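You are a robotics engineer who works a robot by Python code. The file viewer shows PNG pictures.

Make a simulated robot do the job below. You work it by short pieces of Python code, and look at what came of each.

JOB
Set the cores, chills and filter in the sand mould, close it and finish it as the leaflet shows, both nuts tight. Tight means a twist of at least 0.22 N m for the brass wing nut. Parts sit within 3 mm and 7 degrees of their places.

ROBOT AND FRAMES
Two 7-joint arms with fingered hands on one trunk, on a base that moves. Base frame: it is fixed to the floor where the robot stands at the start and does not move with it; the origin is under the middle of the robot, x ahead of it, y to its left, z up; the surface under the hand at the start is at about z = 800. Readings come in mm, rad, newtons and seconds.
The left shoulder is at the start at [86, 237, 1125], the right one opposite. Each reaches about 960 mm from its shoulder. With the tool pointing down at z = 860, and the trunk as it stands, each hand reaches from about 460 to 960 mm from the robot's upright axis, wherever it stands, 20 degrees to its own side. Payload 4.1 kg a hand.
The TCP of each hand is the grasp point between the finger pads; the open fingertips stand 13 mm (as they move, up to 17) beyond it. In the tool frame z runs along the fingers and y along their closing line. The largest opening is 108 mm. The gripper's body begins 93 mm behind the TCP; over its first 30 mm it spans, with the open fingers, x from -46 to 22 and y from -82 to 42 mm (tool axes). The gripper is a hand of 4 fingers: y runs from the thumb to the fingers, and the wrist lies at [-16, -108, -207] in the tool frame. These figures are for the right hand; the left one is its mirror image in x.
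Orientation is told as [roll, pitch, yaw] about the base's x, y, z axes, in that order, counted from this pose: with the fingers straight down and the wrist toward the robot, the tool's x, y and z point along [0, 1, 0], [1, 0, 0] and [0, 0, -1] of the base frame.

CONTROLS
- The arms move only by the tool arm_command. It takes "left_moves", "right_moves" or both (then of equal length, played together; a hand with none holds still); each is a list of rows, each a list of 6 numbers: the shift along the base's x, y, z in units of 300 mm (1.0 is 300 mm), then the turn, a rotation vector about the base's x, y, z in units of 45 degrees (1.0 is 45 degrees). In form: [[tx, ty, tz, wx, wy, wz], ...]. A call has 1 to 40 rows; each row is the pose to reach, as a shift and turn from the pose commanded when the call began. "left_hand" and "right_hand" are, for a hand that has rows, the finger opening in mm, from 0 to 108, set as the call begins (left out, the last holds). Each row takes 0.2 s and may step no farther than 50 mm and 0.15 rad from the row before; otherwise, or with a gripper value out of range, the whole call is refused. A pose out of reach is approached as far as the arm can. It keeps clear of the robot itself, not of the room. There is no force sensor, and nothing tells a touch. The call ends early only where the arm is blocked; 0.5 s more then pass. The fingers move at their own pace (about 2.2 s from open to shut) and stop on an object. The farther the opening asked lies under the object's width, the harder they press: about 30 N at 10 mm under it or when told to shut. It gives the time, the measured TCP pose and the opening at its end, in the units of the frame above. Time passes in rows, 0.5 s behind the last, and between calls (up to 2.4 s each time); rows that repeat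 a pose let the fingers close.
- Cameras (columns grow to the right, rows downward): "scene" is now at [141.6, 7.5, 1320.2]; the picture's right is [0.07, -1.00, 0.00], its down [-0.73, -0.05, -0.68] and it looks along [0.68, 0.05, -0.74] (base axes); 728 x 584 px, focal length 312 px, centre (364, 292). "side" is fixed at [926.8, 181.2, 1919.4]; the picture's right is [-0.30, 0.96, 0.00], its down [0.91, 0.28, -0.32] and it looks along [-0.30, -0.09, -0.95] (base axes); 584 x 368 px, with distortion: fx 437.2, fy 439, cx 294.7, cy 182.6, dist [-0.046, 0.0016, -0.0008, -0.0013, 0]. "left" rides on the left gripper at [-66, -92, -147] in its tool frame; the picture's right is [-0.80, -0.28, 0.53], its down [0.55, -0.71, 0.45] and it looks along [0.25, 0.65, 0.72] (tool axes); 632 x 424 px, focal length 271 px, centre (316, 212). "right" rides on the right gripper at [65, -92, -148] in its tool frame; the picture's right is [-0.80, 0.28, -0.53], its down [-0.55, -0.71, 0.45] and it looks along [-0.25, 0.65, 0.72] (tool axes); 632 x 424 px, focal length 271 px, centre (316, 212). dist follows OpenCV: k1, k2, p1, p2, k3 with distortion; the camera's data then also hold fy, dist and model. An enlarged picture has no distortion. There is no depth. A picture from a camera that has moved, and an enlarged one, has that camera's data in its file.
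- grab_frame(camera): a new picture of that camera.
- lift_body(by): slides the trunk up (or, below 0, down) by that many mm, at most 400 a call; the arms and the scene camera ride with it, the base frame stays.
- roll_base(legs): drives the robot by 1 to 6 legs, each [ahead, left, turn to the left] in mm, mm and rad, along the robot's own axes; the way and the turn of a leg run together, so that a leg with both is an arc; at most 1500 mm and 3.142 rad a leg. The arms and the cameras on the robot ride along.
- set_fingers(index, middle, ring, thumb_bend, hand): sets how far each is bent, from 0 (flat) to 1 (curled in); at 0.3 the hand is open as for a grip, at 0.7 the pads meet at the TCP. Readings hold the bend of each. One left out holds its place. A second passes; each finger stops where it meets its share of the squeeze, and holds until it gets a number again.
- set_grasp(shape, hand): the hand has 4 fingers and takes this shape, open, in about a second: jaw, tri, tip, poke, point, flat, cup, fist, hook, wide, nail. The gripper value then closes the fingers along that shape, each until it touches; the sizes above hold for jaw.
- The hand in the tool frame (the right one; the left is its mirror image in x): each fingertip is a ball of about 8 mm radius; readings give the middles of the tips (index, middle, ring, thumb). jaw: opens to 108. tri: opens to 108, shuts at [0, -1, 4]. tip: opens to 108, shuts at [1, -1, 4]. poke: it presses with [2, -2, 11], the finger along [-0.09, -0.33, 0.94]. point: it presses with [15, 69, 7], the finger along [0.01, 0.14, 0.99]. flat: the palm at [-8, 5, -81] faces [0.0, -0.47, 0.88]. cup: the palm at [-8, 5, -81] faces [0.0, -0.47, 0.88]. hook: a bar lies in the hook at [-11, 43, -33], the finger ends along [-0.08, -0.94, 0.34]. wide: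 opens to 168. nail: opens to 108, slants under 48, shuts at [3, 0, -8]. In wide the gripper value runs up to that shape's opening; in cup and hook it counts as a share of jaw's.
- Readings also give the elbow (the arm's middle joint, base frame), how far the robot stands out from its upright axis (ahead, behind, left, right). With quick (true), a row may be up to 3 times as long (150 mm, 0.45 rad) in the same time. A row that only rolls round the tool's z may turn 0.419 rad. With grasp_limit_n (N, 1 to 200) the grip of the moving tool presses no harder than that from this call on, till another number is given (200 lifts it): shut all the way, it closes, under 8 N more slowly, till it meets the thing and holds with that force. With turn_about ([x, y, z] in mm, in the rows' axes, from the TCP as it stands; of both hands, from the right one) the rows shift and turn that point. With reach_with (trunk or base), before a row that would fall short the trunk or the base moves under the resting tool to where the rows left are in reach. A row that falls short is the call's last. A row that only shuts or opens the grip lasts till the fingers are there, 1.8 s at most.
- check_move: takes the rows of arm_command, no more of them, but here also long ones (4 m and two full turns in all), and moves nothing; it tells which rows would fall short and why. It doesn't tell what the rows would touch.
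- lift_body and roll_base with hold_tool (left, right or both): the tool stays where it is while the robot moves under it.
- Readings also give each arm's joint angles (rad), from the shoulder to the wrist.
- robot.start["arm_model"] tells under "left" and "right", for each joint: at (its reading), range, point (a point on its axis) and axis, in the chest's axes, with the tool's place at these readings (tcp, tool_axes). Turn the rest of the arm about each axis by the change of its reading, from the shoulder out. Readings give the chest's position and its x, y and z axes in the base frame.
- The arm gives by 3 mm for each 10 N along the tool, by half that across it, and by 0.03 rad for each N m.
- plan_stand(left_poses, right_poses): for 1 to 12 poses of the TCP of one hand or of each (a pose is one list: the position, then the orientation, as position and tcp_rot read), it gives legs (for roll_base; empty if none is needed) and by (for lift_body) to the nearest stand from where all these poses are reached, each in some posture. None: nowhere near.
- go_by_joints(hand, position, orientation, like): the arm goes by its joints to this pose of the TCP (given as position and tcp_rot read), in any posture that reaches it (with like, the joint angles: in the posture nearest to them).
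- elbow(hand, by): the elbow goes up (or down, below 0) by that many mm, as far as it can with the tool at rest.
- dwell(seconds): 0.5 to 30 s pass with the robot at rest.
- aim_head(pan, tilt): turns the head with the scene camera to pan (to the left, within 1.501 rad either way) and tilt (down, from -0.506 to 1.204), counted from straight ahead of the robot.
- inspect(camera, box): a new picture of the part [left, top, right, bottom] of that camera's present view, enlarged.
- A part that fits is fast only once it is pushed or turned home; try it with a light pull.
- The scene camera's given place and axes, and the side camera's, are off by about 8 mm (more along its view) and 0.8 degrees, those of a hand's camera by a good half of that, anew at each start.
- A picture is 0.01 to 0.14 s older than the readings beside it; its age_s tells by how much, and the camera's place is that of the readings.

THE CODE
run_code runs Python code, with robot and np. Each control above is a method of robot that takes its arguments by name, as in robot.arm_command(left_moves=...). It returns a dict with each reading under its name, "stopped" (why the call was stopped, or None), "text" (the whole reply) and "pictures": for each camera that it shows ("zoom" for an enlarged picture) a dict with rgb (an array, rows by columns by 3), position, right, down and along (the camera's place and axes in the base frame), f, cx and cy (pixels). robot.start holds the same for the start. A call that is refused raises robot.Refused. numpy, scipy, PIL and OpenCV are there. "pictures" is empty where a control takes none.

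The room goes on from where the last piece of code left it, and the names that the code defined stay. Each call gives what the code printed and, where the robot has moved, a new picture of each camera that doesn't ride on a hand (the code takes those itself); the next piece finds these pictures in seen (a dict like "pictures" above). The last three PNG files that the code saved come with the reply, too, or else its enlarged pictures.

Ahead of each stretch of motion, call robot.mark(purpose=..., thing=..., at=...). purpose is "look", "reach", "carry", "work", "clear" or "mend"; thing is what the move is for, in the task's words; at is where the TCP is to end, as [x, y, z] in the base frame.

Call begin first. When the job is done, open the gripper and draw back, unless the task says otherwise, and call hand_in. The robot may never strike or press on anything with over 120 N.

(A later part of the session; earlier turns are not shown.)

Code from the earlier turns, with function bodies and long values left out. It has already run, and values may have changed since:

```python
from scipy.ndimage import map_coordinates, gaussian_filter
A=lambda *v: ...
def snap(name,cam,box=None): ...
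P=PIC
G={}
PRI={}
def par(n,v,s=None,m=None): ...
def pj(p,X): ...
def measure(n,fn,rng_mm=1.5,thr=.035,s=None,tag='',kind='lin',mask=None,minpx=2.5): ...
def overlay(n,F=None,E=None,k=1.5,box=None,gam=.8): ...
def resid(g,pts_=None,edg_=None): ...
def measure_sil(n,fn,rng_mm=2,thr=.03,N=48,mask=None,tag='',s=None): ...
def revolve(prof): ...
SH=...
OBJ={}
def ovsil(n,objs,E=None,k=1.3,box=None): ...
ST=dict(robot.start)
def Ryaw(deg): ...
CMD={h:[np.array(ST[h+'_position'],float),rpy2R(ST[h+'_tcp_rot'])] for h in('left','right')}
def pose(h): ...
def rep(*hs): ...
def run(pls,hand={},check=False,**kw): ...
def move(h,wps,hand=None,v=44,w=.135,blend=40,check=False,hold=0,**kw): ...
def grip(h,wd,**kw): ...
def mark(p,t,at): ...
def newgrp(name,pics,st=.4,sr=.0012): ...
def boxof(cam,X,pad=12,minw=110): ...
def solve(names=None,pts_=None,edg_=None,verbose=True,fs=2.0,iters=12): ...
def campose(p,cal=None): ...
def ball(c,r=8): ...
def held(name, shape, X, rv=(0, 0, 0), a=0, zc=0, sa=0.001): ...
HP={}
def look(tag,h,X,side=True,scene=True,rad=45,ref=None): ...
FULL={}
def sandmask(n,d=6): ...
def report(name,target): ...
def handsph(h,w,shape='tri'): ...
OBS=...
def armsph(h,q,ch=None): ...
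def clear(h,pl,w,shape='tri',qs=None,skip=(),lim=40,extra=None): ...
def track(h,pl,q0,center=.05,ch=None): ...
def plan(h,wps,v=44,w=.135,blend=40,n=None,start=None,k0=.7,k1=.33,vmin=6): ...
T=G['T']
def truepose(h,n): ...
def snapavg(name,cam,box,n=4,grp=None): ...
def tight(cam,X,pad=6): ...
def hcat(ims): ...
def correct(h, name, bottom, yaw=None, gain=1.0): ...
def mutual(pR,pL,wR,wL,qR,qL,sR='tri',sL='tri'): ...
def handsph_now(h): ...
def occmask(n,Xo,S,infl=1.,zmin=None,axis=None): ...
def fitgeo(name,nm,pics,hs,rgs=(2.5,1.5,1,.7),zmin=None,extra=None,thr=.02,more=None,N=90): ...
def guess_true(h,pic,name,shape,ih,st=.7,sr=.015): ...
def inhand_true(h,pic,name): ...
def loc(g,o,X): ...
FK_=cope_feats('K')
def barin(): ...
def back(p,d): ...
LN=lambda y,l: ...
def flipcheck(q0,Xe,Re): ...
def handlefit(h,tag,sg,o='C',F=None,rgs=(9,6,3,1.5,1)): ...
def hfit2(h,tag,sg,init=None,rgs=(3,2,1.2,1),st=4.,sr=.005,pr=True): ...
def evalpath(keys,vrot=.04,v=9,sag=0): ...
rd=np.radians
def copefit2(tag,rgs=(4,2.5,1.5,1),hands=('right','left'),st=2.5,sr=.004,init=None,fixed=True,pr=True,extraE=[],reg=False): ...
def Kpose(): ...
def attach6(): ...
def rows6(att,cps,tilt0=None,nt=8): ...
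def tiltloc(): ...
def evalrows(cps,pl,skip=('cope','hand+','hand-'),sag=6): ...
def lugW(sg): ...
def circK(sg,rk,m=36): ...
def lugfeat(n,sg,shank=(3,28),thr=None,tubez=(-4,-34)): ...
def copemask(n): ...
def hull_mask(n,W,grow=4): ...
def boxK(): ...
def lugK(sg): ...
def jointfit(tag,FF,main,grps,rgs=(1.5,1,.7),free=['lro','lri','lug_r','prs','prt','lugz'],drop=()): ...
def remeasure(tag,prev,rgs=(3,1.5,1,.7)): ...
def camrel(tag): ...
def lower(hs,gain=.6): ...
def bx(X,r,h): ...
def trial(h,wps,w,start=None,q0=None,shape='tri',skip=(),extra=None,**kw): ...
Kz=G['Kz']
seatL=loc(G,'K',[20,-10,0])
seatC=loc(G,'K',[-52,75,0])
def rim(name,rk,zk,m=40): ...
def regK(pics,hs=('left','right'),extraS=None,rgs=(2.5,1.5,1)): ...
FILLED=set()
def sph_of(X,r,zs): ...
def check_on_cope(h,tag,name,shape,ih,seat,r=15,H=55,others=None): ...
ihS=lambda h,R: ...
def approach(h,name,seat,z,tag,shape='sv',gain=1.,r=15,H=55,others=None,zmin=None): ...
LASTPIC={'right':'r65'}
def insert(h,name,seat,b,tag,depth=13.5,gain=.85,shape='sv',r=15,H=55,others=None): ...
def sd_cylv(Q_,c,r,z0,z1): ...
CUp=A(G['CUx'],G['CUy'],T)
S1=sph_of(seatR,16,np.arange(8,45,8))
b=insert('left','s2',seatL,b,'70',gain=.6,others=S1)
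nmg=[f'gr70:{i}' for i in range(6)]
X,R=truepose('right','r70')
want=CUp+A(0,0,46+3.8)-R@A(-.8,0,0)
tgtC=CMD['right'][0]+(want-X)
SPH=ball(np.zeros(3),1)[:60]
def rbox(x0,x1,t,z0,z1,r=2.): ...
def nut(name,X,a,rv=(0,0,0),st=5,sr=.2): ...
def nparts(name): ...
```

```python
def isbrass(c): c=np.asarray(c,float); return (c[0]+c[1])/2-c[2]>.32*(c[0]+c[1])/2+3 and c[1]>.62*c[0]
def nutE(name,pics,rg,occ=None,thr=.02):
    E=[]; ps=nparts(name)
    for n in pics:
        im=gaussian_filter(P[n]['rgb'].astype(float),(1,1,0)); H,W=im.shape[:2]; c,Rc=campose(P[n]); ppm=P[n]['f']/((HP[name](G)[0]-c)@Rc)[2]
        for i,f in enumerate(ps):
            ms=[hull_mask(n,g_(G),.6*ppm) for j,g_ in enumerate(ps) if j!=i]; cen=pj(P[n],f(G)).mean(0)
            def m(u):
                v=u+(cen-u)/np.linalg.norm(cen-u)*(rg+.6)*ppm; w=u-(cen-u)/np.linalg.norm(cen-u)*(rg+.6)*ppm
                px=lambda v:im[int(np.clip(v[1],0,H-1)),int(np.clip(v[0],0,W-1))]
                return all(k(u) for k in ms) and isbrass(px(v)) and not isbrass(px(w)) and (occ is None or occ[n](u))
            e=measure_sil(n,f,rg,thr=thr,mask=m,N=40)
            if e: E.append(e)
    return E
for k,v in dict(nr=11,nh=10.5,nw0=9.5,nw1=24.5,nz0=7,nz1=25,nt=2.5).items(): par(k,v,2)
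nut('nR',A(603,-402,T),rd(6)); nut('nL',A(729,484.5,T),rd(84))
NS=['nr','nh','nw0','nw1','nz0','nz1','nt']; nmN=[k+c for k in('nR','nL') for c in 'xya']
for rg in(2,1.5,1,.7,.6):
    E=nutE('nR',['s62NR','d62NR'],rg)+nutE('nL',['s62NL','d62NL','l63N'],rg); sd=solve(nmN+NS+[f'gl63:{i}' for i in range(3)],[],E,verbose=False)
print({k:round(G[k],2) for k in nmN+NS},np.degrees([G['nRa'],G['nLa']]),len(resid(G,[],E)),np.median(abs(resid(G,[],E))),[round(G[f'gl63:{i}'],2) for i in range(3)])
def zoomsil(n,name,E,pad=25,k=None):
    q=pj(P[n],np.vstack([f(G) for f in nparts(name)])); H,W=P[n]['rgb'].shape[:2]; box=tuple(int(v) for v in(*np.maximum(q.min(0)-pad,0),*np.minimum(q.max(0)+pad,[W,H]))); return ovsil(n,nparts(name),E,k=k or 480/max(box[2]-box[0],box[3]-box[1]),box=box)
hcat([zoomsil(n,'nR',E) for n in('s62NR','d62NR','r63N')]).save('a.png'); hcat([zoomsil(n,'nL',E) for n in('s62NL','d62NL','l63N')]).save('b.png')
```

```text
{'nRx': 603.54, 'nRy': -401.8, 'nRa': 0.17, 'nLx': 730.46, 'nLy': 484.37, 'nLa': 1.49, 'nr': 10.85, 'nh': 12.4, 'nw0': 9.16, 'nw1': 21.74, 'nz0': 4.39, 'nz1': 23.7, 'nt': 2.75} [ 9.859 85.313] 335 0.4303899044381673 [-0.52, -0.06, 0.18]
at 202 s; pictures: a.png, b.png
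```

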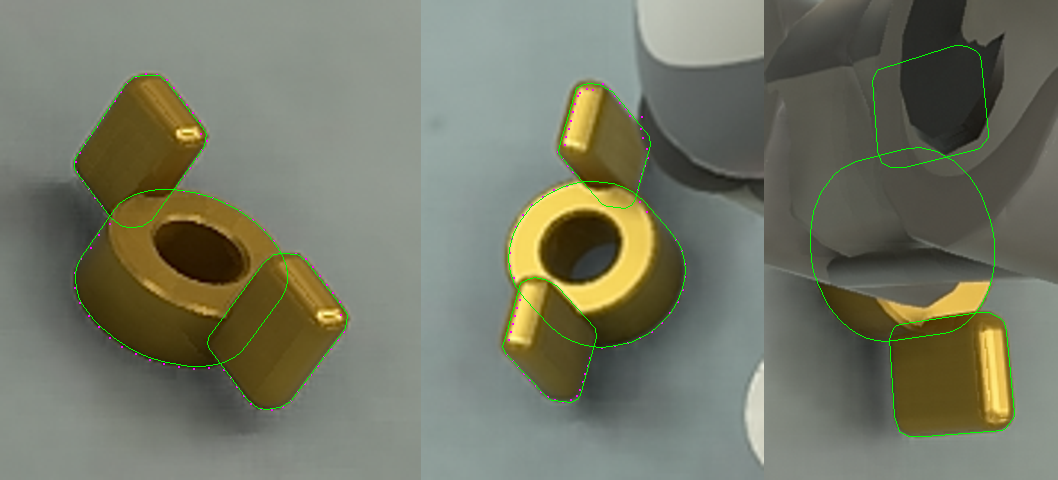

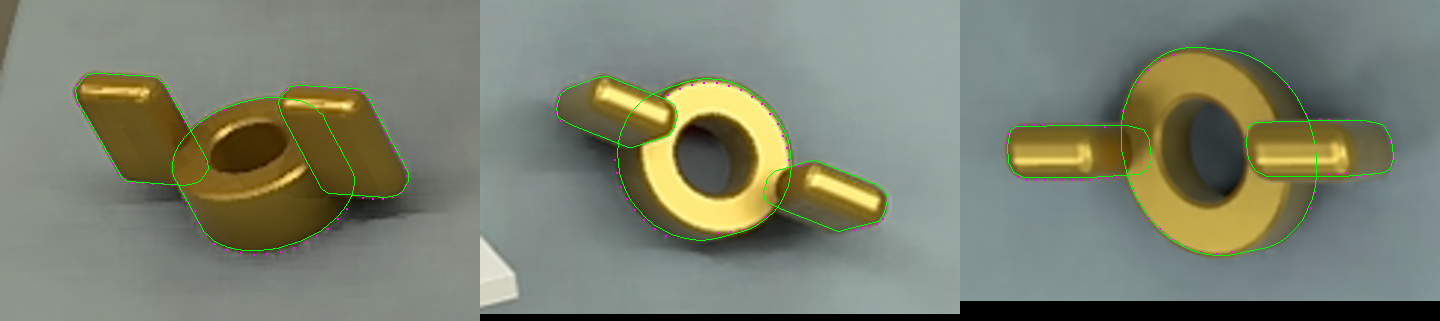

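```python
for k,v in dict(nr=10.9,nh=12.1,nw0=9.,nw1=21.9,nz0=4.4,nz1=23.8,nt=2.75).items(): par(k,v,.3)
OBS['SL']=lambda Q_:sd_cylv(Q_,seatL,14,Kz,Kz+43); FILLED.add('sl1')
def cup_at(c,z0):
    def f(Q_):
        rr=np.linalg.norm(Q_[:,:2]-c[:2],axis=1); z=Q_[:,2]-z0; prof=np.array([(16.6,0),(16.6,14.6),(28,39.75),(28,54),(0,54)]); pp=np.vstack([np.linspace(prof[i],prof[i+1],25) for i in range(4)])
        d=np.sqrt((rr[:,None]-pp[:,0])**2+(z[:,None]-pp[:,1])**2).min(1); return np.where((z>0)&(z<54)&(rr<np.interp(z,prof[:4,1],prof[:4,0])),-d,d)
    return f
cupK=cup_at(seatC,Kz-12); pinL=loc(G,'D',[-G['px'],G['py'],61]); pinR=loc(G,'D',[G['px'],-G['py'],61]); print(pinL,pinR,np.degrees(np.arctan2(*(seatC-pinL)[1::-1])),np.linalg.norm((seatC-pinL)[:2]))
for zb in(-3,-8,-19):
  for sh,w in(('tri',19),('tri',32),('tip',22)):
    S=handsph('left',w,sh); o=[]
    for y in range(-60,301,20):
        R=Ryaw(y); Q=S[:,:3]@R.T+pinL+A(0,0,zb+12.3)+R@A(0,1.3,0); o.append(int(round((cupK(Q)-S[:,3]).min())))
    print(zb,sh,w,o)
print(list(range(-60,301,20)))
NLp=A(G['nLx'],G['nLy'],T); NRp=A(G['nRx'],G['nRy'],T)
upL=(CMD['left'][0]+A(0,0,42),CMD['left'][1]); p0,q0=trial('left',[upL],42)
for y in(-5,5,12):
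    RN=Ryaw(y); hN=NLp+A(0,0,12.5+30)
    wL=[(A(590,60,1000),Ryaw(-25)),(A(575,410,960),RN),(hN+A(-25,0,35),RN),(hN,RN),(hN-A(0,0,30),RN)]; pL,qL=trial('left',wL,40,start=upL,q0=q0[-1],blend=[60,90,25,5])
```

```text
[524.094  14.326 934.69 ] [ 690.804 -231.352  934.69 ] -75.24054209671208 63.10625747233516
-3 tri 19 [-2, -1, 5, 14, 23, 20, 11, 3, -1, 0, 4, 12, 21, 17, 8, 1, -2, -1, -2]
-3 tri 32 [-8, -5, 4, 15, 26, 20, 9, 0, -3, -3, 1, 11, 23, 19, 8, -2, -8, -7, -8]
-3 tip 22 [-3, -2, 5, 14, 24, 20, 10, 2, -2, -1, 3, 12, 21, 19, 18, 18, 8, 0, -3]
-8 tri 19 [-2, -1, 5, 14, 23, 19, 9, 1, -4, -4, 2, 10, 20, 14, 8, 1, -3, -1, -2]
-8 tri 32 [-8, -5, 4, 15, 26, 19, 7, -3, -8, -8, -1, 10, 20, 14, 8, -2, -8, -7, -8]
-8 tip 22 [-4, -2, 5, 14, 24, 19, 9, 0, -5, -5, 1, 10, 20, 14, 13, 13, 8, 0, -4]
-19 tri 19 [-5, -2, 5, 14, 23, 19, 9, 0, -5, -5, 1, 10, 10, 4, 2, 0, -5, -3, -5]
-19 tri 32 [-10, -5, 4, 15, 26, 19, 7, -4, -11, -11, -2, 9, 10, 4, 2, -2, -9, -9, -10]
-19 tip 22 [-6, -3, 5, 14, 24, 19, 8, -1, -7, -6, 0, 10, 10, 4, 2, 2, 4, -2, -6]
[-60, -40, -20, 0, 20, 40, 60, 80, 100, 120, 140, 160, 180, 200, 220, 240, 260, 280, 300]
left 5 err 0.01 qend [ 1.76  0.51 -1.64  1.4  -1.75  0.71 -2.37] qmin [ 1.69  0.49 -1.64  1.39 -1.83  0.7  -2.37] qmax [ 1.76  0.51 -1.63  1.4  -1.75  0.71 -2.34] 
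   {'cope': (17.9, 0, 18), 'SL': (7.6, 0, 18), 'orange': (30.9, 0, 0), 'yellow': (31.2, 0, 18)}
left 23 err 32.34 qend [ 0.95  1.22 -1.26  1.13 -1.57  0.55 -2.95] qmin [ 0.95  0.53 -1.82  1.13 -1.96  0.49 -2.95] qmax [ 1.78  1.58 -1.26  2.02 -1.56  0.89 -1.99] 
   {'table': (0.5, 22, 0), 'SL': (15.6, 0, 0), 'NL': (-8.3, 22, 18)}
left 23 err 0.03 qend [ 1.25  1.23 -1.75  1.18 -1.62  0.43 -2.6 ] qmin [ 1.25  0.53 -1.79  1.18 -2.02  0.43 -2.6 ] qmax [ 1.78  1.56 -1.64  2.04 -1.61  0.92 -1.94] 
   {'table': (0.5, 22, 0), 'SL': (15.6, 0, 0), 'NL': (-8.4, 20, 18)}
left 23 err 0.01 qend [ 1.26  1.22 -1.73  1.21 -1.81  0.51 -2.32] qmin [ 1.26  0.53 -1.74  1.21 -2.06  0.51 -2.35] qmax [ 1.78  1.53 -1.64  2.05 -1.75  0.96 -1.85] 
   {'table': (0.5, 22, 0), 'SL': (15.6, 0, 0), 'NL': (-8.4, 22, 18)}
at 202 s; pictures: none, as the robot has not moved
```

```python
mark('reach','pouring cup (left hand lets go of the second sleeve)',tgtC)
pR=plan('right',[(tgtC,None)],v=14)
run({'right':pR,'left':[tuple(CMD['left'])]},{'left':42}); rep('left','right')
if ST['left_gripper_width']>36:
    pL=plan('left',[upL],v=16)
    run({'right':[tuple(CMD['right'])],'left':pL},{'right':0},grasp_limit_n=14); rep('left','right')
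FULL['right']=snap('r71f','right'); snapavg('r71','right',boxof('right',OBJ['CU'](G),25,105),2); ovsil('r71',[OBJ['CU'],OBJ['CUb']],k=1.3).save('a.png')
```

```text
t=204.0 left pos [ 628.4 -113.3  937.8] rpy° [ -0.34  -2.69 -41.88] err [-0.394 -0.255 -0.495] [0.31 0.14 0.11] w 41.7 
   q [1.641, 0.489, -1.552, 1.408, -1.894, 0.77, -2.344] tips [[-8.2, 28.4, 5.1], [8.7, 27.7, 3.6], [27.0, -7.4, -59.9], [1.7, -28.7, 2.8]] chest [-1.9, 52.1, 1185.4]
t=204.0 right pos [ 858.2 -199.7  847.9] rpy° [ 0.17  0.11 19.71] err [ 0.85  -2.329 -0.574] [ 0.12  0.17 -0.29] w 78.3 
   q [1.417, 0.59, -1.695, 0.867, 1.717, -0.55, 0.183] tips [[10.0, 46.3, 4.1], [-9.5, 47.0, 4.7], [-26.9, -6.3, -60.1], [-5.0, -45.8, 3.0]] chest [-1.9, 52.1, 1185.4]
t=205.5 left pos [ 630.7 -114.1  979.7] rpy° [ -0.34  -2.69 -41.88] err [ 1.906 -1.055 -0.595] [0.31 0.14 0.11] w 42.2 
   q [1.689, 0.515, -1.52, 1.415, -1.82, 0.81, -2.389] tips [[-8.2, 28.4, 5.1], [8.7, 27.7, 3.6], [27.0, -7.4, -59.9], [1.7, -28.7, 2.8]] chest [-1.9, 52.2, 1185.4]
t=205.5 right pos [ 858.2 -199.7  847.7] rpy° [ 0.11  0.11 19.71] err [ 0.85  -2.329 -0.774] [ 0.07  0.15 -0.29] w 50.2 
   q [1.417, 0.59, -1.695, 0.867, 1.717, -0.55, 0.183] tips [[9.4, 31.0, 3.1], [-8.2, 30.7, 3.6], [-26.9, -6.3, -60.1], [-3.0, -35.8, 2.8]] chest [-1.9, 52.2, 1185.4]
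at 205 s; pictures: scene, side, a.png
```

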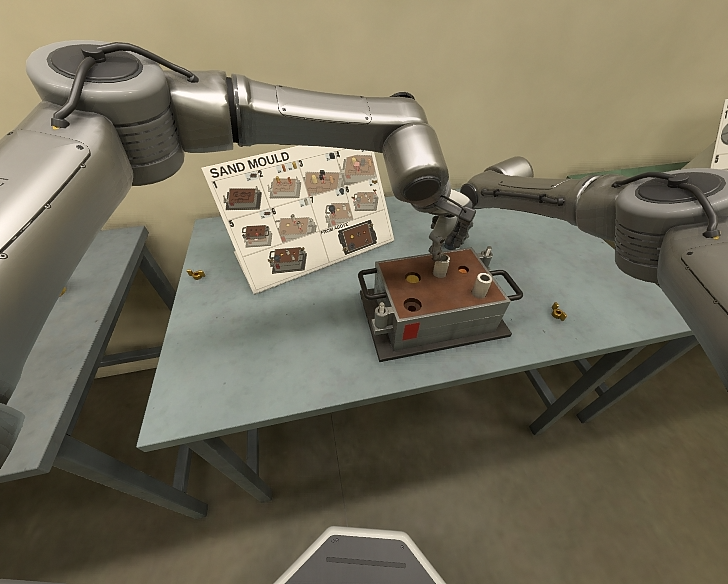

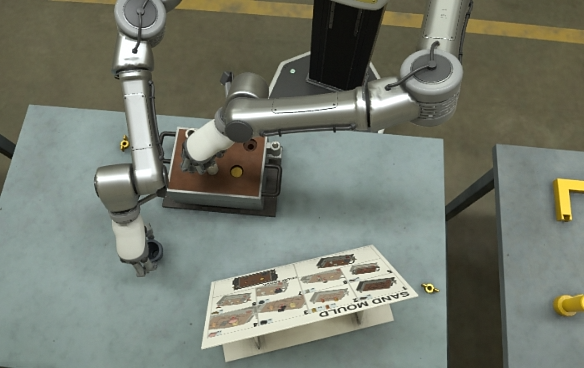

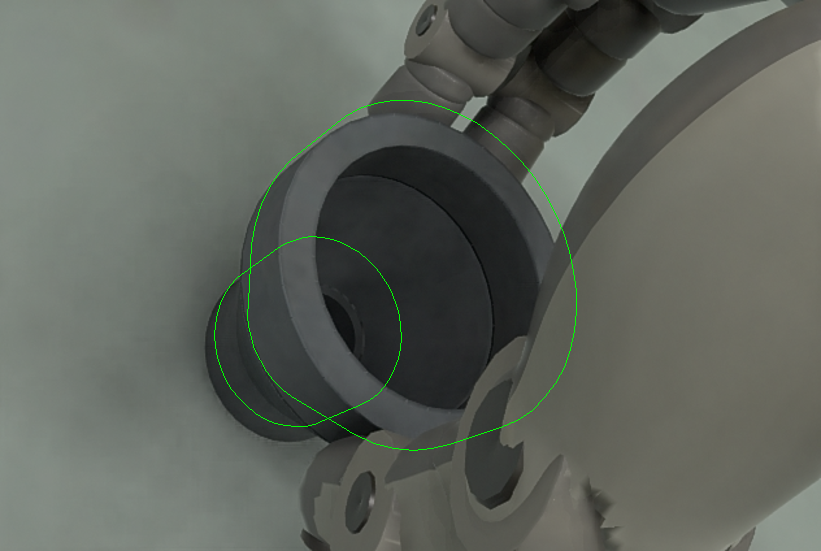

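```python
exC=np.array([(0,-2,8,28),(0,-2,36,16)],float)
RC=CMD['right'][1]; hS=seatC+A(0,0,46+3.8+8)-RC@A(-1,-2,0)
wR=[(CMD['right'][0]+A(0,0,50),None),(A(815,-160,985),None),(A(700,-55,1015),None),(hS+A(14,3,34),None),(hS,None)]
RN=Ryaw(8); hN=NLp+A(0,0,12.5+28)-RN@A(.4,-1.3,0)
wL=[(A(590,60,1000),Ryaw(-25)),(A(575,410,960),RN),(hN+A(-20,0,40),RN),(hN,RN)]
bR=[20,50,60,22]; bL=[60,90,25]
pR,qR=trial('right',wR,50,extra=exC,skip=('cup',),blend=bR); pL,qL=trial('left',wL,38,blend=bL)
n=max(len(pR),len(pL)); pR=plan('right',wR,blend=bR,n=n); pL=plan('left',wL,blend=bL,n=n)
print(mutual(pR,pL,50,38,track('right',pR,ST['right_joint angles'])[0],track('left',pL,ST['left_joint angles'])[0]))
```

```text
right 17 err 0.01 qend [ 1.52  1.   -1.63  2.34  0.76 -1.11  1.52] qmin [ 1.4   0.58 -1.68  0.85  0.76 -1.11  0.18] qmax [ 1.65  1.01 -1.62  2.34  1.66 -0.58  1.52] 
   {'table': (0.2, 0, 31), 'pinL': (35.2, 16, 30), 'cope': (5.9, 16, 31), 'SL': (37.6, 9, 31)}
left 23 err 0.02 qend [ 1.29  1.26 -1.73  1.23 -1.69  0.5  -2.49] qmin [ 1.29  0.53 -1.74  1.23 -2.03  0.5  -2.49] qmax [ 1.74  1.55 -1.58  2.04 -1.69  0.96 -1.93] 
   {'table': (28.5, 22, 0), 'SL': (15.2, 0, 0), 'NL': (3.3, 22, 0)}
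[ 35.  52.  85. 121. 149. 178. 201. 221. 241. 240. 243. 252. 267. 292. 324. 355. 368. 379. 386. 388. 390. 391. 391.]
at 205 s; pictures: none, as the robot has not moved
```

```python
mark('carry','pouring cup to its seat in the cope (left hand reaches for a wing nut)',hS-A(0,0,20))
run({'right':pR,'left':pL},{'left':38}); rep('left','right')
SH['cupA']=lambda g:revolve([(g['cu_r']-.8,0),(g['cu_r'],1),(g['cu_r'],g['cu_h0'])])
S12=np.vstack([S1,sph_of(seatL,16,np.arange(8,45,8))])
ihC=(A(-1,-2.2,3.4),RC.T,43.)
def check_cup(tag,ih):
    h='right'; pics=look(tag,h,seatC+A(0,0,20),rad=80); S=np.vstack([sph_of(seatC,20,np.arange(4,30,8)),sph_of(seatC,30,[30,42,52]),S12]); regK(pics,extraS=S)
    nm=guess_true(h,pics[0],'c1','cupT',ih,st=2,sr=.05)
    def f(g): X,R,zc=HP['c1'](g); return (SH['cupA'](g)-A(0,0,zc))@R.T+X
    OBJ['c1b']=f; report('c1',seatC); pz=[n+'z' for n in pics]
    for n in pz: snapavg(n,P[n[:-1]]['cam'],tight(P[n[:-1]]['cam'],np.vstack([OBJ['c1'](G),OBJ['c1b'](G),seatC+A(0,0,-5)])),3,grp=P[n[:-1]].get('grp'))
    LASTPIC[h]=pics[0]; return nm,pz
nm,pz=check_cup('72',ihC)
hcat([ovsil(n,[OBJ['c1'],OBJ['c1b']],k=1) for n in pz[:2]]).save('a.png'); ovsil(pz[2],[OBJ['c1'],OBJ['c1b']],k=1.5).save('b.png')
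```

```text
t=211.3 left pos [730.9 483.7 841.8] rpy° [0.06 0.11 7.91] err [-0.903 -0.452 -0.765] [ 0.04  0.12 -0.09] w 37.6 
   q [1.302, 1.265, -1.742, 1.244, -1.71, 0.506, -2.468] tips [[-8.6, 25.6, 4.5], [10.3, 27.4, 4.2], [26.8, -6.9, -59.2], [1.7, -27.5, 3.2]] chest [-2.9, 54.0, 1185.8]
t=211.3 right pos [543.4 -45.8 971.8] rpy° [ 0.    0.11 19.71] err [ 1.691 -0.726  0.173] [-0.04  0.11 -0.29] w 46.8 
   q [1.682, 1.009, -1.836, 2.346, 0.723, -0.983, 1.639] tips [[9.9, 30.3, 4.0], [-8.8, 30.0, 3.8], [-26.2, -4.7, -71.2], [-3.3, -33.6, 3.0]] chest [-2.9, 54.0, 1185.8]
r72 reg 60 0.06 [-1.14  0.06 -0.39] [ 0.01 -0.02 -0.04]
s72 reg 58 0.18 [-0.1  -0.31  0.28] [-0.01  0.    0.02]
d72 reg 65 0.38 [0.01 0.11 0.03] [-0.01  0.    0.  ]
bottom-target [ 0.48 -0.06 11.21] tilt° [-0.05  0.12] yaw-Da° -12.67
at 211 s; pictures: scene, side, a.png, b.png
```

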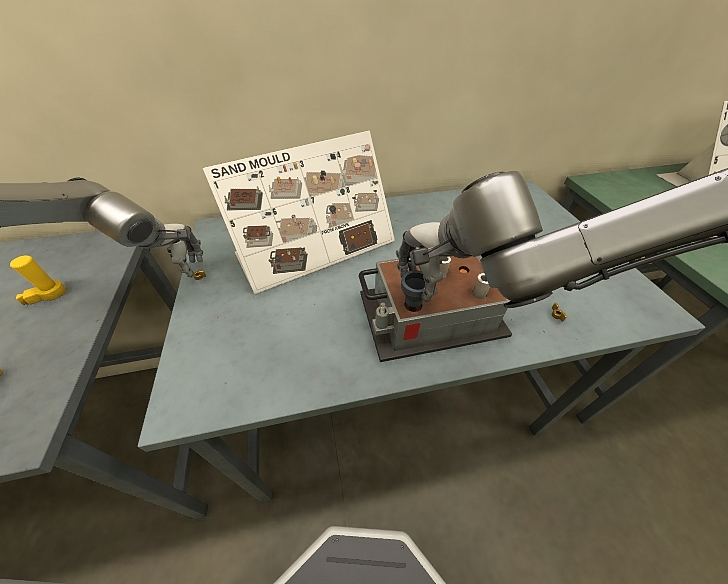

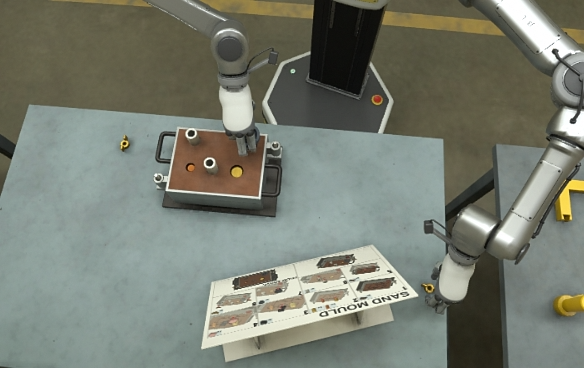

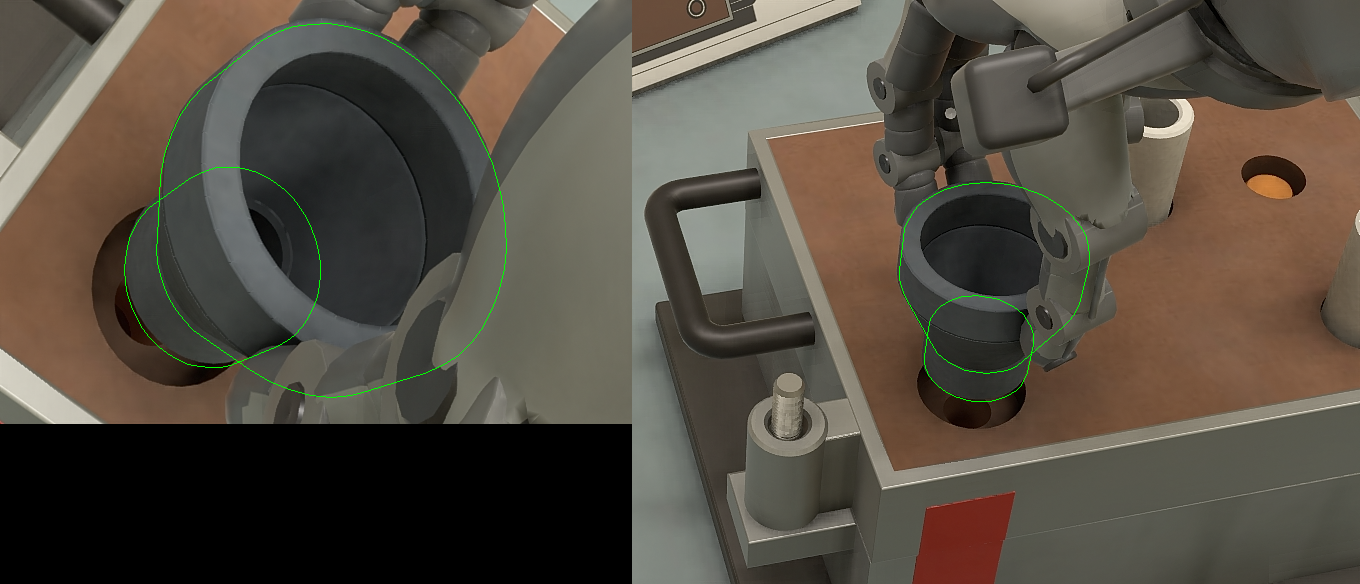

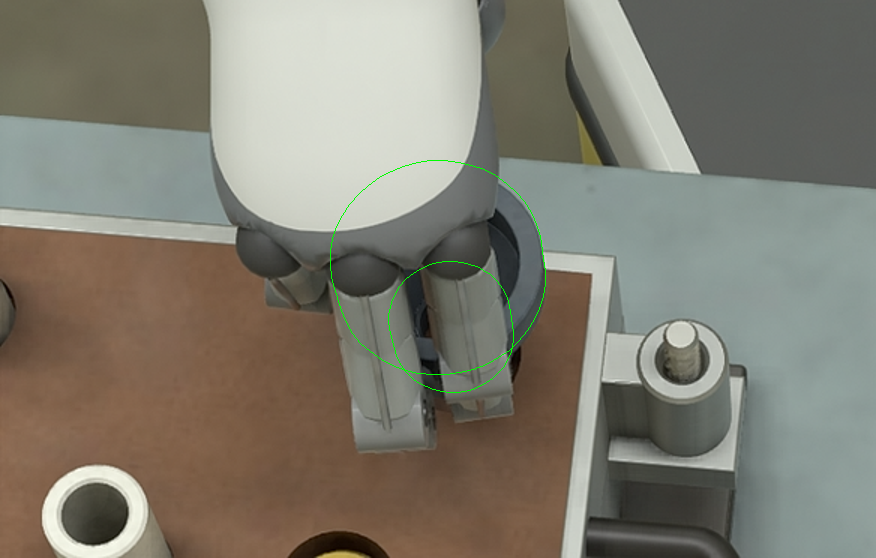

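```python
def fit_cup(nm,pz,rgs=(2,1.2,.8),zmin=None):
    S=handsph_now('right'); gr=[f"{P[n]['grp']}:{i}" for n in pz[:2] for i in range(6)]
    Sall=np.vstack([S,armsph('right',A(*ST['right_joint angles'])),S12])
    for rg in rgs:
        E=[]
        for n in pz:
            X=HP['c1'](G)[0]; occ=occmask(n,X-A(0,0,45),S); mT=hull_mask(n,OBJ['c1'](G),3); mB=hull_mask(n,OBJ['c1b'](G),3)
            e=measure_sil(n,OBJ['c1'],rg,thr=.02,mask=lambda u:occ(u) and mB(u),N=90); E+=[e] if e else []
            if zmin is None: e=measure_sil(n,OBJ['c1b'],rg,thr=.015,mask=lambda u:occ(u) and mT(u),N=60); E+=[e] if e else []
            for m in (n,n[:-1]):
                if P[m]['cam']=='side': continue
                mT2=hull_mask(m,OBJ['c1'](G),4); mB2=hull_mask(m,OBJ['c1b'](G),4); oc=occmask(m,seatC-A(0,0,20),Sall if P[m]['cam']=='scene' else np.vstack([S,S12])); sm=sandmask(m)
                E+=[e for t,f in FK_.items() if t[:3]!='lug' and t not in FILLED for e in [measure(m,f,rng_mm=rg,tag=t,mask=lambda u:mT2(u) and mB2(u) and oc(u) and sm(u))] if e]
        sd=solve(nm[:5]+gr,[],E,verbose=False)
    r=resid(G,[],E); print(len(r),np.median(abs(r)).round(2),[round(float(sd[k]),3) for k in nm[:5]])
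    hcat([ovsil(n,[OBJ['c1'],OBJ['c1b']],E,k=1) for n in pz[:2]]).save('a.png'); return report('c1',seatC)
b=fit_cup(nm,pz); print(inhand_true('right','r72','c1'))
```

```text
299 0.19 [0.121, 0.074, 0.218, 0.003, 0.006]
bottom-target [ 1.21  0.35 10.89] tilt° [-0.26  0.85] yaw-Da° -12.67
(array([-0.838, -0.762,  3.623]), array([[-0.342,  0.94 , -0.001],
       [ 0.939,  0.342,  0.013],
       [ 0.012,  0.003, -1.   ]]), 43.0)
at 211 s; pictures: a.png
```

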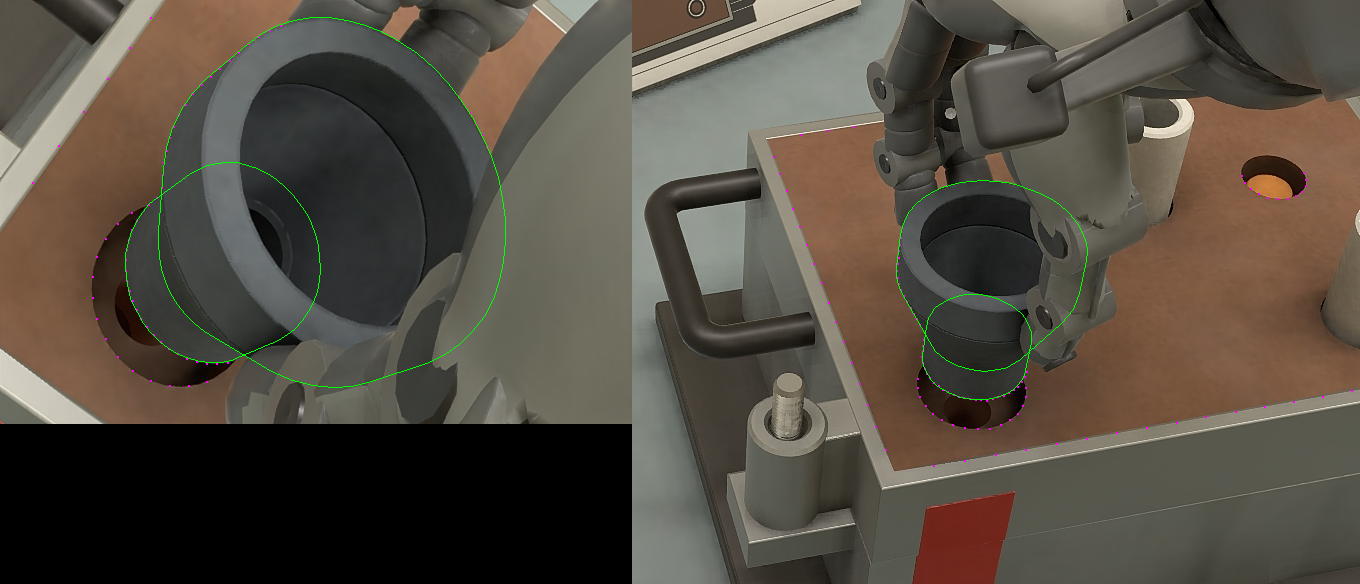

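```python
ih=inhand_true('right','r72','c1'); X,R=correct('right','c1',seatC+A(0,0,2.5),gain=.7); X0=CMD['right'][0]; X[:2]=X0[:2]+(X[:2]-X0[:2])*.75
run({'right':[(X+A(0,0,5.5),R),(X+A(0,0,2),R),(X,R)]})
nm,pz=check_cup('73',ih); b=fit_cup(nm,pz,rgs=(1.5,1,.7))
```

```text
r73 reg 54 0.07 [ 0.32 -0.9   0.36] [ 0.03  0.02 -0.04]
s73 reg 44 0.12 [-0.07 -0.14  0.23] [ 0.    0.   -0.02]
d73 reg 66 0.38 [0.01 0.11 0.02] [-0.01  0.    0.  ]
bottom-target [ 0.49 -0.85  4.64] tilt° [-0.37  0.13] yaw-Da° -12.65
260 0.15 [0.126, 0.078, 0.207, 0.003, 0.005]
bottom-target [0.04 0.14 3.36] tilt° [-0.38  0.1 ] yaw-Da° -12.65
at 212 s; pictures: scene, side, a.png
```

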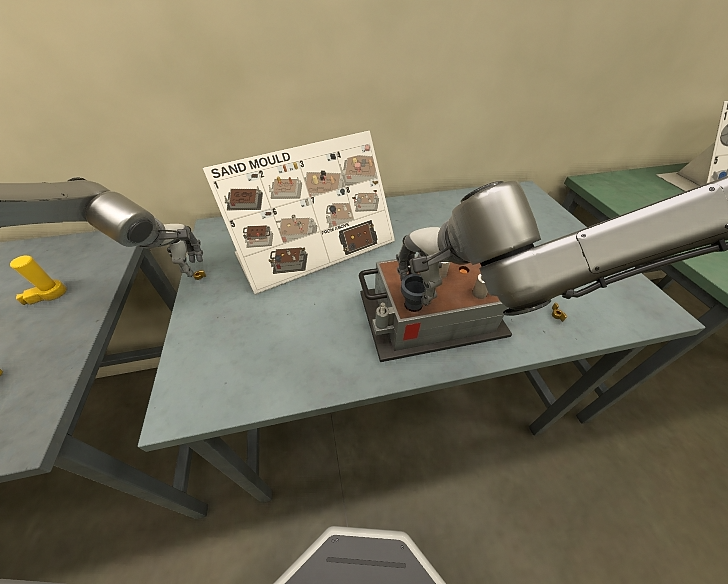

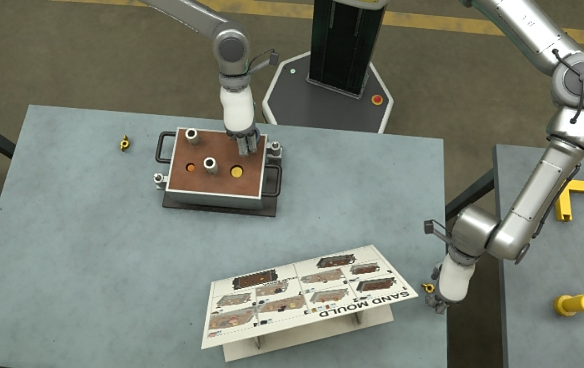

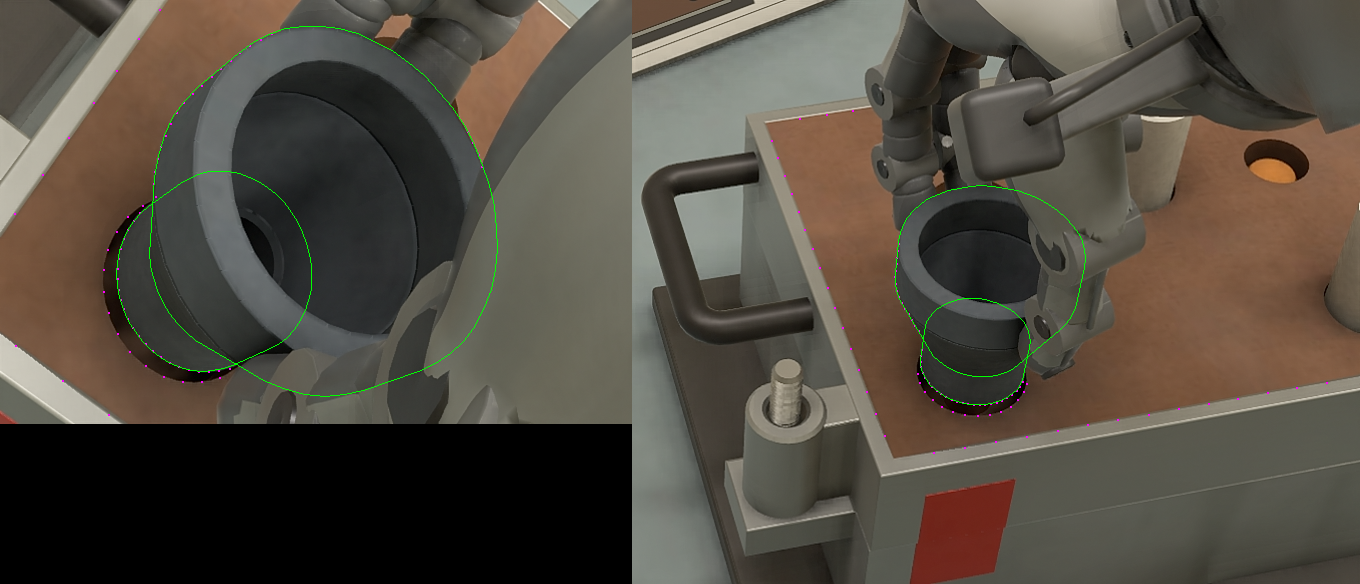

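```python
ih=inhand_true('right','r73','c1'); X0,R0=CMD['right']; z0=b[2]-seatC[2]
run({'right':[(X0+A(0,0,-z),R0) for z in (z0-1,z0+1.5,z0+4.5,z0+7.5,z0+10.5,z0+12.3,z0+13.6)]}); rep('right')
nm,pz=check_cup('74',ih); b=fit_cup(nm,pz,rgs=(2,1.2,.7),zmin=0)
```

```text
t=214.3 right pos [541.2 -48.1 948.8] rpy° [-0.34 -0.57 19.77] err [ 0.766 -2.65   2.512] [-0.31 -0.06 -0.24] w 47.1 
   q [1.627, 0.993, -1.855, 2.339, 0.63, -0.995, 1.672] tips [[9.9, 30.3, 4.0], [-8.8, 30.0, 3.8], [-26.2, -4.7, -71.2], [-3.3, -33.6, 3.0]] chest [-3.3, 54.3, 1185.4]
r74 reg 49 0.1 [ 0.25 -0.96  0.33] [0.01 0.03 0.01]
s74 reg 45 0.11 [-0.03 -0.1   0.13] [ 0.01  0.   -0.01]
d74 reg 66 0.37 [0.01 0.11 0.02] [-0.01  0.    0.  ]
bottom-target [  1.12  -1.11 -12.54] tilt° [-0.28 -0.01] yaw-Da° -12.72
159 0.15 [0.151, 0.088, 0.287, 0.01, 0.017]
bottom-target [ -0.37  -1.21 -12.13] tilt° [-0.48  0.52] yaw-Da° -12.72
at 214 s; pictures: scene, side, a.png
```

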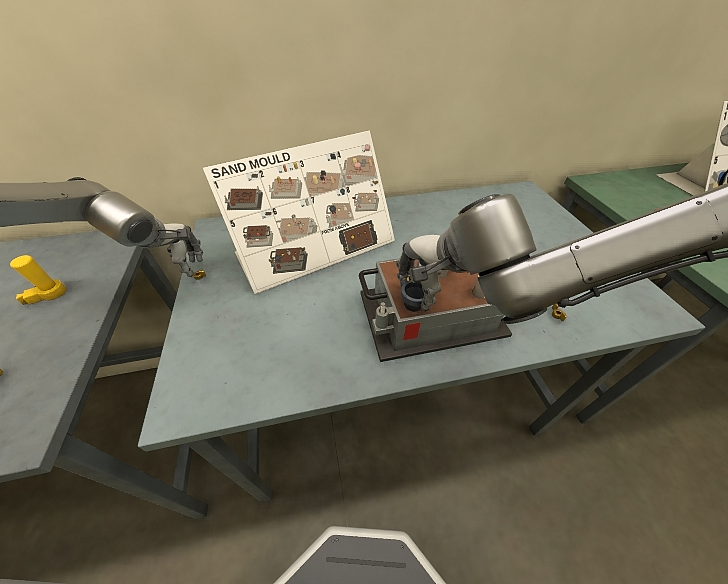

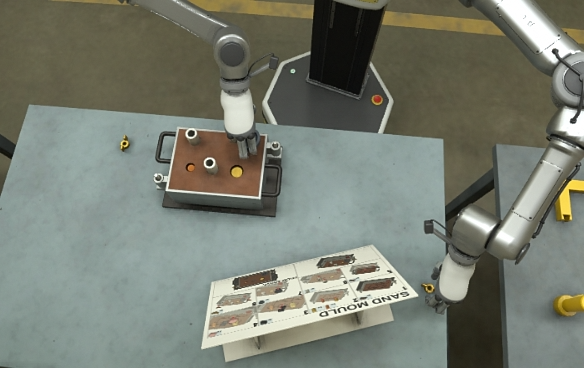

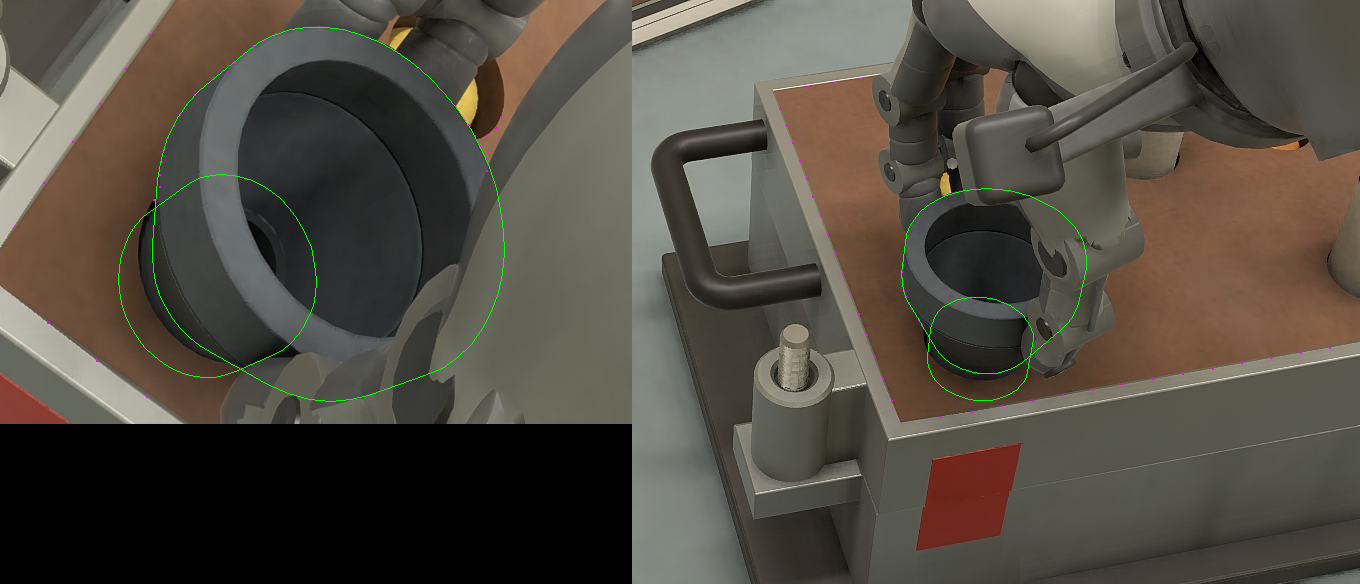

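```python
OBS['cup']=cupK; FILLED.add('cup')
upR=(CMD['right'][0]+A(0,0,34),CMD['right'][1]); p0,q0=trial('right',[upR],68)
RNr=Ryaw(100); hNr=NRp+A(0,0,12.5+28)-RNr@A(-.4,-1.3,0)
wR=[(A(548,-110,1005),Ryaw(32)),(A(585,-320,985),Ryaw(80)),(hNr+A(0,0,50),RNr),(hNr,RNr)]
pR,qR=trial('right',wR,38,start=upR,q0=q0[-1],blend=[30,50,20])
for y0 in(100,130):
    w2=[(hNr+A(0,0,90),RNr),(pinR+A(-10,-30,45),Ryaw(y0)),(pinR+A(0,0,12),Ryaw(y0))]; p2,q2=trial('right',w2,19,start=(hNr,RNr),q0=qR[-1],skip=('NR',))
    pl=[(pinR+A(0,0,5),Ryaw(y)) for y in range(y0,-131,-5)]; qs,es=track('right',pl,q2[-1]); print(np.c_[np.arange(y0,-131,-5),qs,es][::4].round(2)); print(clear('right',pl,19,qs=qs,skip=('pinR',)))
```

```text
right 5 err 0.01 qend [ 1.64  1.02 -1.76  2.35  0.74 -1.02  1.6 ] qmin [ 1.59  0.99 -1.8   2.33  0.65 -1.02  1.6 ] qmax [ 1.64  1.02 -1.76  2.35  0.74 -1.01  1.63] 
   {'cope': (26.0, 0, 0), 'cup': (5.3, 0, 18), 'yellow': (37.3, 0, 7)}
right 18 err 0.01 qend [ 0.97  1.06 -0.95  1.15  2.06 -1.49 -1.62] qmin [ 0.97  1.04 -1.77  1.15  0.75 -1.52 -1.62] qmax [ 1.66  1.41 -0.9   2.35  2.1  -0.59  1.56] 
   {'table': (28.5, 17, 0), 'cup': (14.9, 0, 0), 'SR': (25.3, 6, 0), 'NR': (2.9, 17, 0)}
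right 13 err 0.01 qend [ 1.26  0.84 -1.    1.11  2.03 -1.49 -1.31] qmin [ 0.98  0.84 -1.    1.11  2.03 -1.57 -1.61] qmax [ 1.26  1.13 -0.93  1.24  2.11 -1.49 -1.31] 
   {'table': (33.9, 0, 0), 'pinR': (6.6, 12, 18), 'cope': (21.3, 12, 0)}
[[ 100.      1.25    0.83   -1.      1.11    2.03   -1.49   -1.32    0.  ]
 [  80.      1.17    0.94   -0.97    1.35    1.92   -1.24   -0.92    0.  ]
 [  60.      1.13    1.04   -1.03    1.56    1.74   -1.     -0.46    0.  ]
 [  40.      1.13    1.1    -1.12    1.72    1.42   -0.86    0.11    0.  ]
 [  20.      1.1     1.1    -1.15    1.82    1.06   -0.94    0.68    0.  ]
 [   0.      1.08    1.05   -1.15    1.87    0.84   -1.14    1.11    0.  ]
 [ -20.      1.13    0.99   -1.19    1.86    0.76   -1.38    1.47    0.  ]
 [ -40.      1.33    0.96   -1.44    1.83    0.87   -1.5     1.89    0.  ]
 [ -60.      1.51    0.88   -1.65    1.75    1.09   -1.57    2.23    0.01]
 [ -80.      1.62    0.78   -1.78    1.61    1.34   -1.62    2.5     0.01]
 [-100.      1.74    0.66   -1.95    1.42    1.66   -1.61    2.69    0.02]
 [-120.      1.81    0.51   -2.15    1.17    2.02   -1.6     2.8     0.03]]
{'cope': (14.1, 5, 0), 'hand-': (29.9, 44, 7)}
right 13 err 0.03 qend [ 1.48  0.64 -1.36  0.68  2.25 -1.78 -1.95] qmin [ 0.98  0.64 -1.36  0.68  2.06 -1.79 -1.95] qmax [ 1.49  1.13 -0.93  1.22  2.27 -1.5  -1.52] 
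   {'table': (34.1, 0, 0), 'pinR': (6.6, 12, 18), 'cope': (21.0, 12, 7)}
[[ 130.      1.47    0.63   -1.36    0.67    2.25   -1.77   -1.96    0.03]
 [ 110.      1.35    0.79   -1.17    0.97    2.16   -1.55   -1.55    0.01]
 [  90.      1.24    0.91   -1.05    1.23    2.04   -1.33   -1.14    0.01]
 [  70.      1.19    1.01   -1.08    1.45    1.91   -1.06   -0.72    0.  ]
 [  50.      1.2     1.1    -1.2     1.65    1.65   -0.84   -0.19    0.  ]
 [  30.      1.2     1.13   -1.27    1.79    1.25   -0.8     0.44    0.  ]
 [  10.      1.16    1.11   -1.26    1.85    0.95   -0.97    0.96    0.  ]
 [ -10.      1.16    1.05   -1.26    1.88    0.81   -1.21    1.35    0.  ]
 [ -30.      1.22    0.98   -1.31    1.85    0.8    -1.45    1.69    0.01]
 [ -50.      1.43    0.93   -1.56    1.8     0.97   -1.54    2.07    0.  ]
 [ -70.      1.57    0.83   -1.72    1.68    1.21   -1.6     2.38    0.01]
 [ -90.      1.68    0.72   -1.85    1.52    1.49   -1.62    2.61    0.01]
 [-110.      1.79    0.58   -2.06    1.3     1.85   -1.59    2.75    0.02]
 [-130.      1.8     0.45   -2.21    1.03    2.17   -1.64    2.85    0.04]]
{'cope': (14.0, 0, 7), 'hand-': (29.9, 50, 7)}
at 214 s; pictures: none, as the robot has not moved
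```

```python
mark('clear','pouring cup',upR[0]); grip('right',68); 
if ST['right_gripper_width']>62:
    move('right',[upR],v=20)
    mark('reach','the two brass wing nuts',NRp+A(0,0,12.5)); move('right',wR,hand=38,blend=[30,50,20]); rep('right','left')
def nutpics(h,name,tag,pad=10):
    n=h[0]+tag; FULL[h]=snapavg(n+'f',h,None,1); W=np.vstack([f(G) for f in nparts(name)]); snapavg(n,h,boxof(h,W,pad,105),3); newgrp('g'+n,[n,n+'f'],1.5,.002); return n
ims=[]; tg={}
for h,name in(('right','nR'),('left','nL')):
    n=nutpics(h,name,'75'); nmg=[f'g{n}:{i}' for i in range(6)]; occ={n:occmask(n,HP[name](G)[0]-A(0,0,20),handsph_now(h))}
    ims.append(ovsil(n,nparts(name),None,k=1.2))
hcat(ims).save('a.png')
```

```text
t=221.3 right pos [ 605.2 -401.9  842.2] rpy° [ 0.11 -0.11 99.69] err [ 2.276 -1.315 -0.365] [ 0.09  0.13 -0.31] w 36.9 
   q [1.26, 1.108, -1.534, 1.105, 2.44, -1.306, -1.792] tips [[8.7, 27.0, 4.3], [-9.4, 26.9, 3.5], [-26.3, -8.3, -59.4], [-2.1, -27.2, 3.3]] chest [-1.9, 52.5, 1188.1]
t=221.3 left pos [731.1 483.7 842. ] rpy° [0.06 0.11 7.91] err [-0.703 -0.452 -0.565] [ 0.04  0.12 -0.09] w 37.6 
   q [1.318, 1.26, -1.772, 1.241, -1.702, 0.492, -2.463] tips [[-8.6, 25.6, 4.5], [10.3, 27.4, 4.2], [26.8, -6.9, -59.2], [1.7, -27.5, 3.2]] chest [-1.9, 52.5, 1188.1]
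at 221 s; pictures: scene, side, a.png
```

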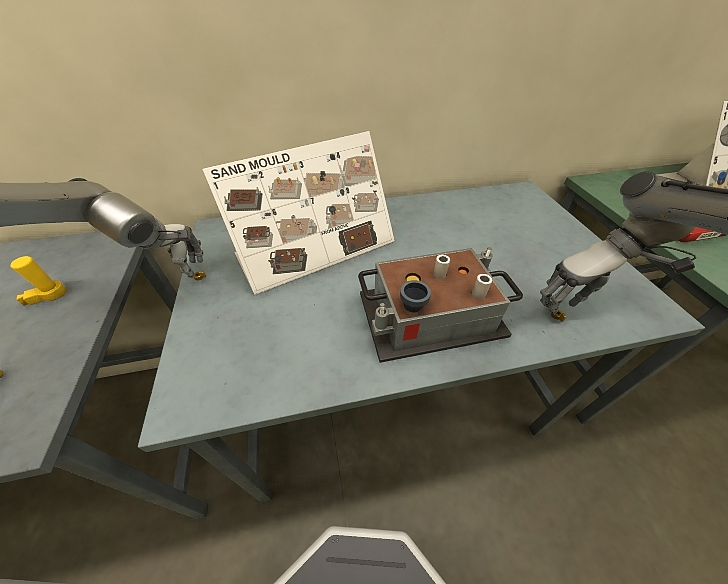

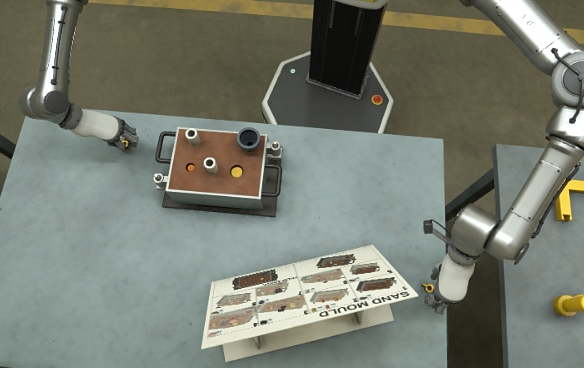

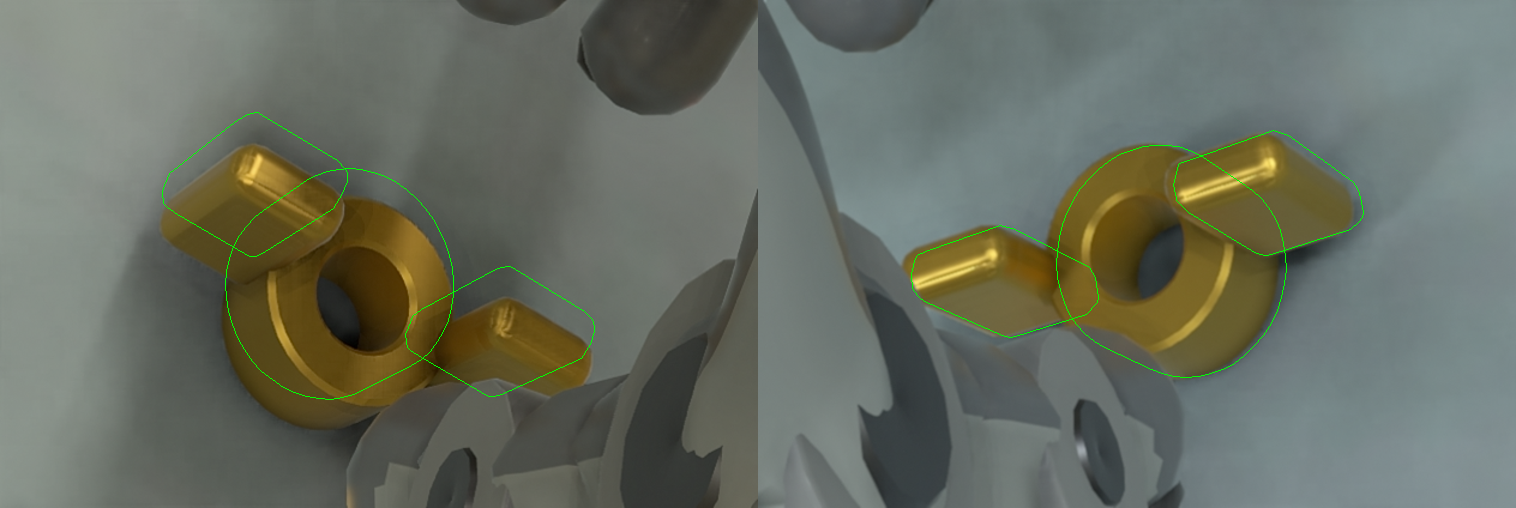

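```python
n='r75'; nmg=[f'gr75:{i}' for i in range(6)]
Xw=HP['nR'](G); wt=lambda s:(lambda g:HP['nR'](g)[0]+HP['nR'](g)[1]@A(s*15.5,0,23.8))
print([pj(P[n],wt(s)(G))*1.2 for s in(1,-1)])
q=pj(P[n],wt(1)(G)); solve(nmg,[(n,q+A(-3,31)/1.2,wt(1),.6)],[],verbose=False)
ims=[]
for h,name in(('right','nR'),('left','nL')):
    n=h[0]+'75'; nmg=[f'g{n}:{i}' for i in range(6)]
    for k in nmg[:3]: PRI[k]=(0,2.)
    for rg in(1.5,1,.6,.5):
        occ={n:occmask(n,HP[name](G)[0]-A(0,0,20),handsph_now(h))}; E=nutE(name,[n],rg,occ)
        if h=='right':
            Sx=np.vstack([handsph_now(h),S12]); m=n+'f'; oc=occmask(m,loc(G,'K',[0,0,-20]),Sx); sm=sandmask(m)
            E+=[e for t,f in FK_.items() if t[:3]!='lug' and t not in FILLED for e in [measure(m,f,rng_mm=3*rg,tag=t,mask=lambda u:oc(u) and sm(u))] if e]
        sd=solve(nmg,[],E,verbose=False)
    X,R=truepose(h,n); print(h,len(resid(G,[],E)),'true-read',X-pose(h)[0],'true-cmd',X-CMD[h][0],[round(float(sd[k]),2) for k in nmg[:3]],'nut in tool',R.T@(HP[name](G)[0]-X))
    ims.append(ovsil(n,nparts(name),E,k=1.2))
hcat(ims).save('a.png'); overlay('r75f',FK_,None,k=2).save('b.png')
```

```text
[array([549.708, 308.482]), array([296.656, 154.807])]
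right 114 true-read [-1.527  2.877  0.09 ] true-cmd [ 0.749  1.563 -0.276] [0.35, 0.34, 0.36] nut in tool [ 0.451 -2.769 40.222]
left 60 true-read [ 0.689 -0.283 -2.15 ] true-cmd [-0.014 -0.735 -2.715] [0.43, 0.42, 0.87] nut in tool [ 1.116 -1.117 37.787]
at 221 s; pictures: a.png, b.png
```

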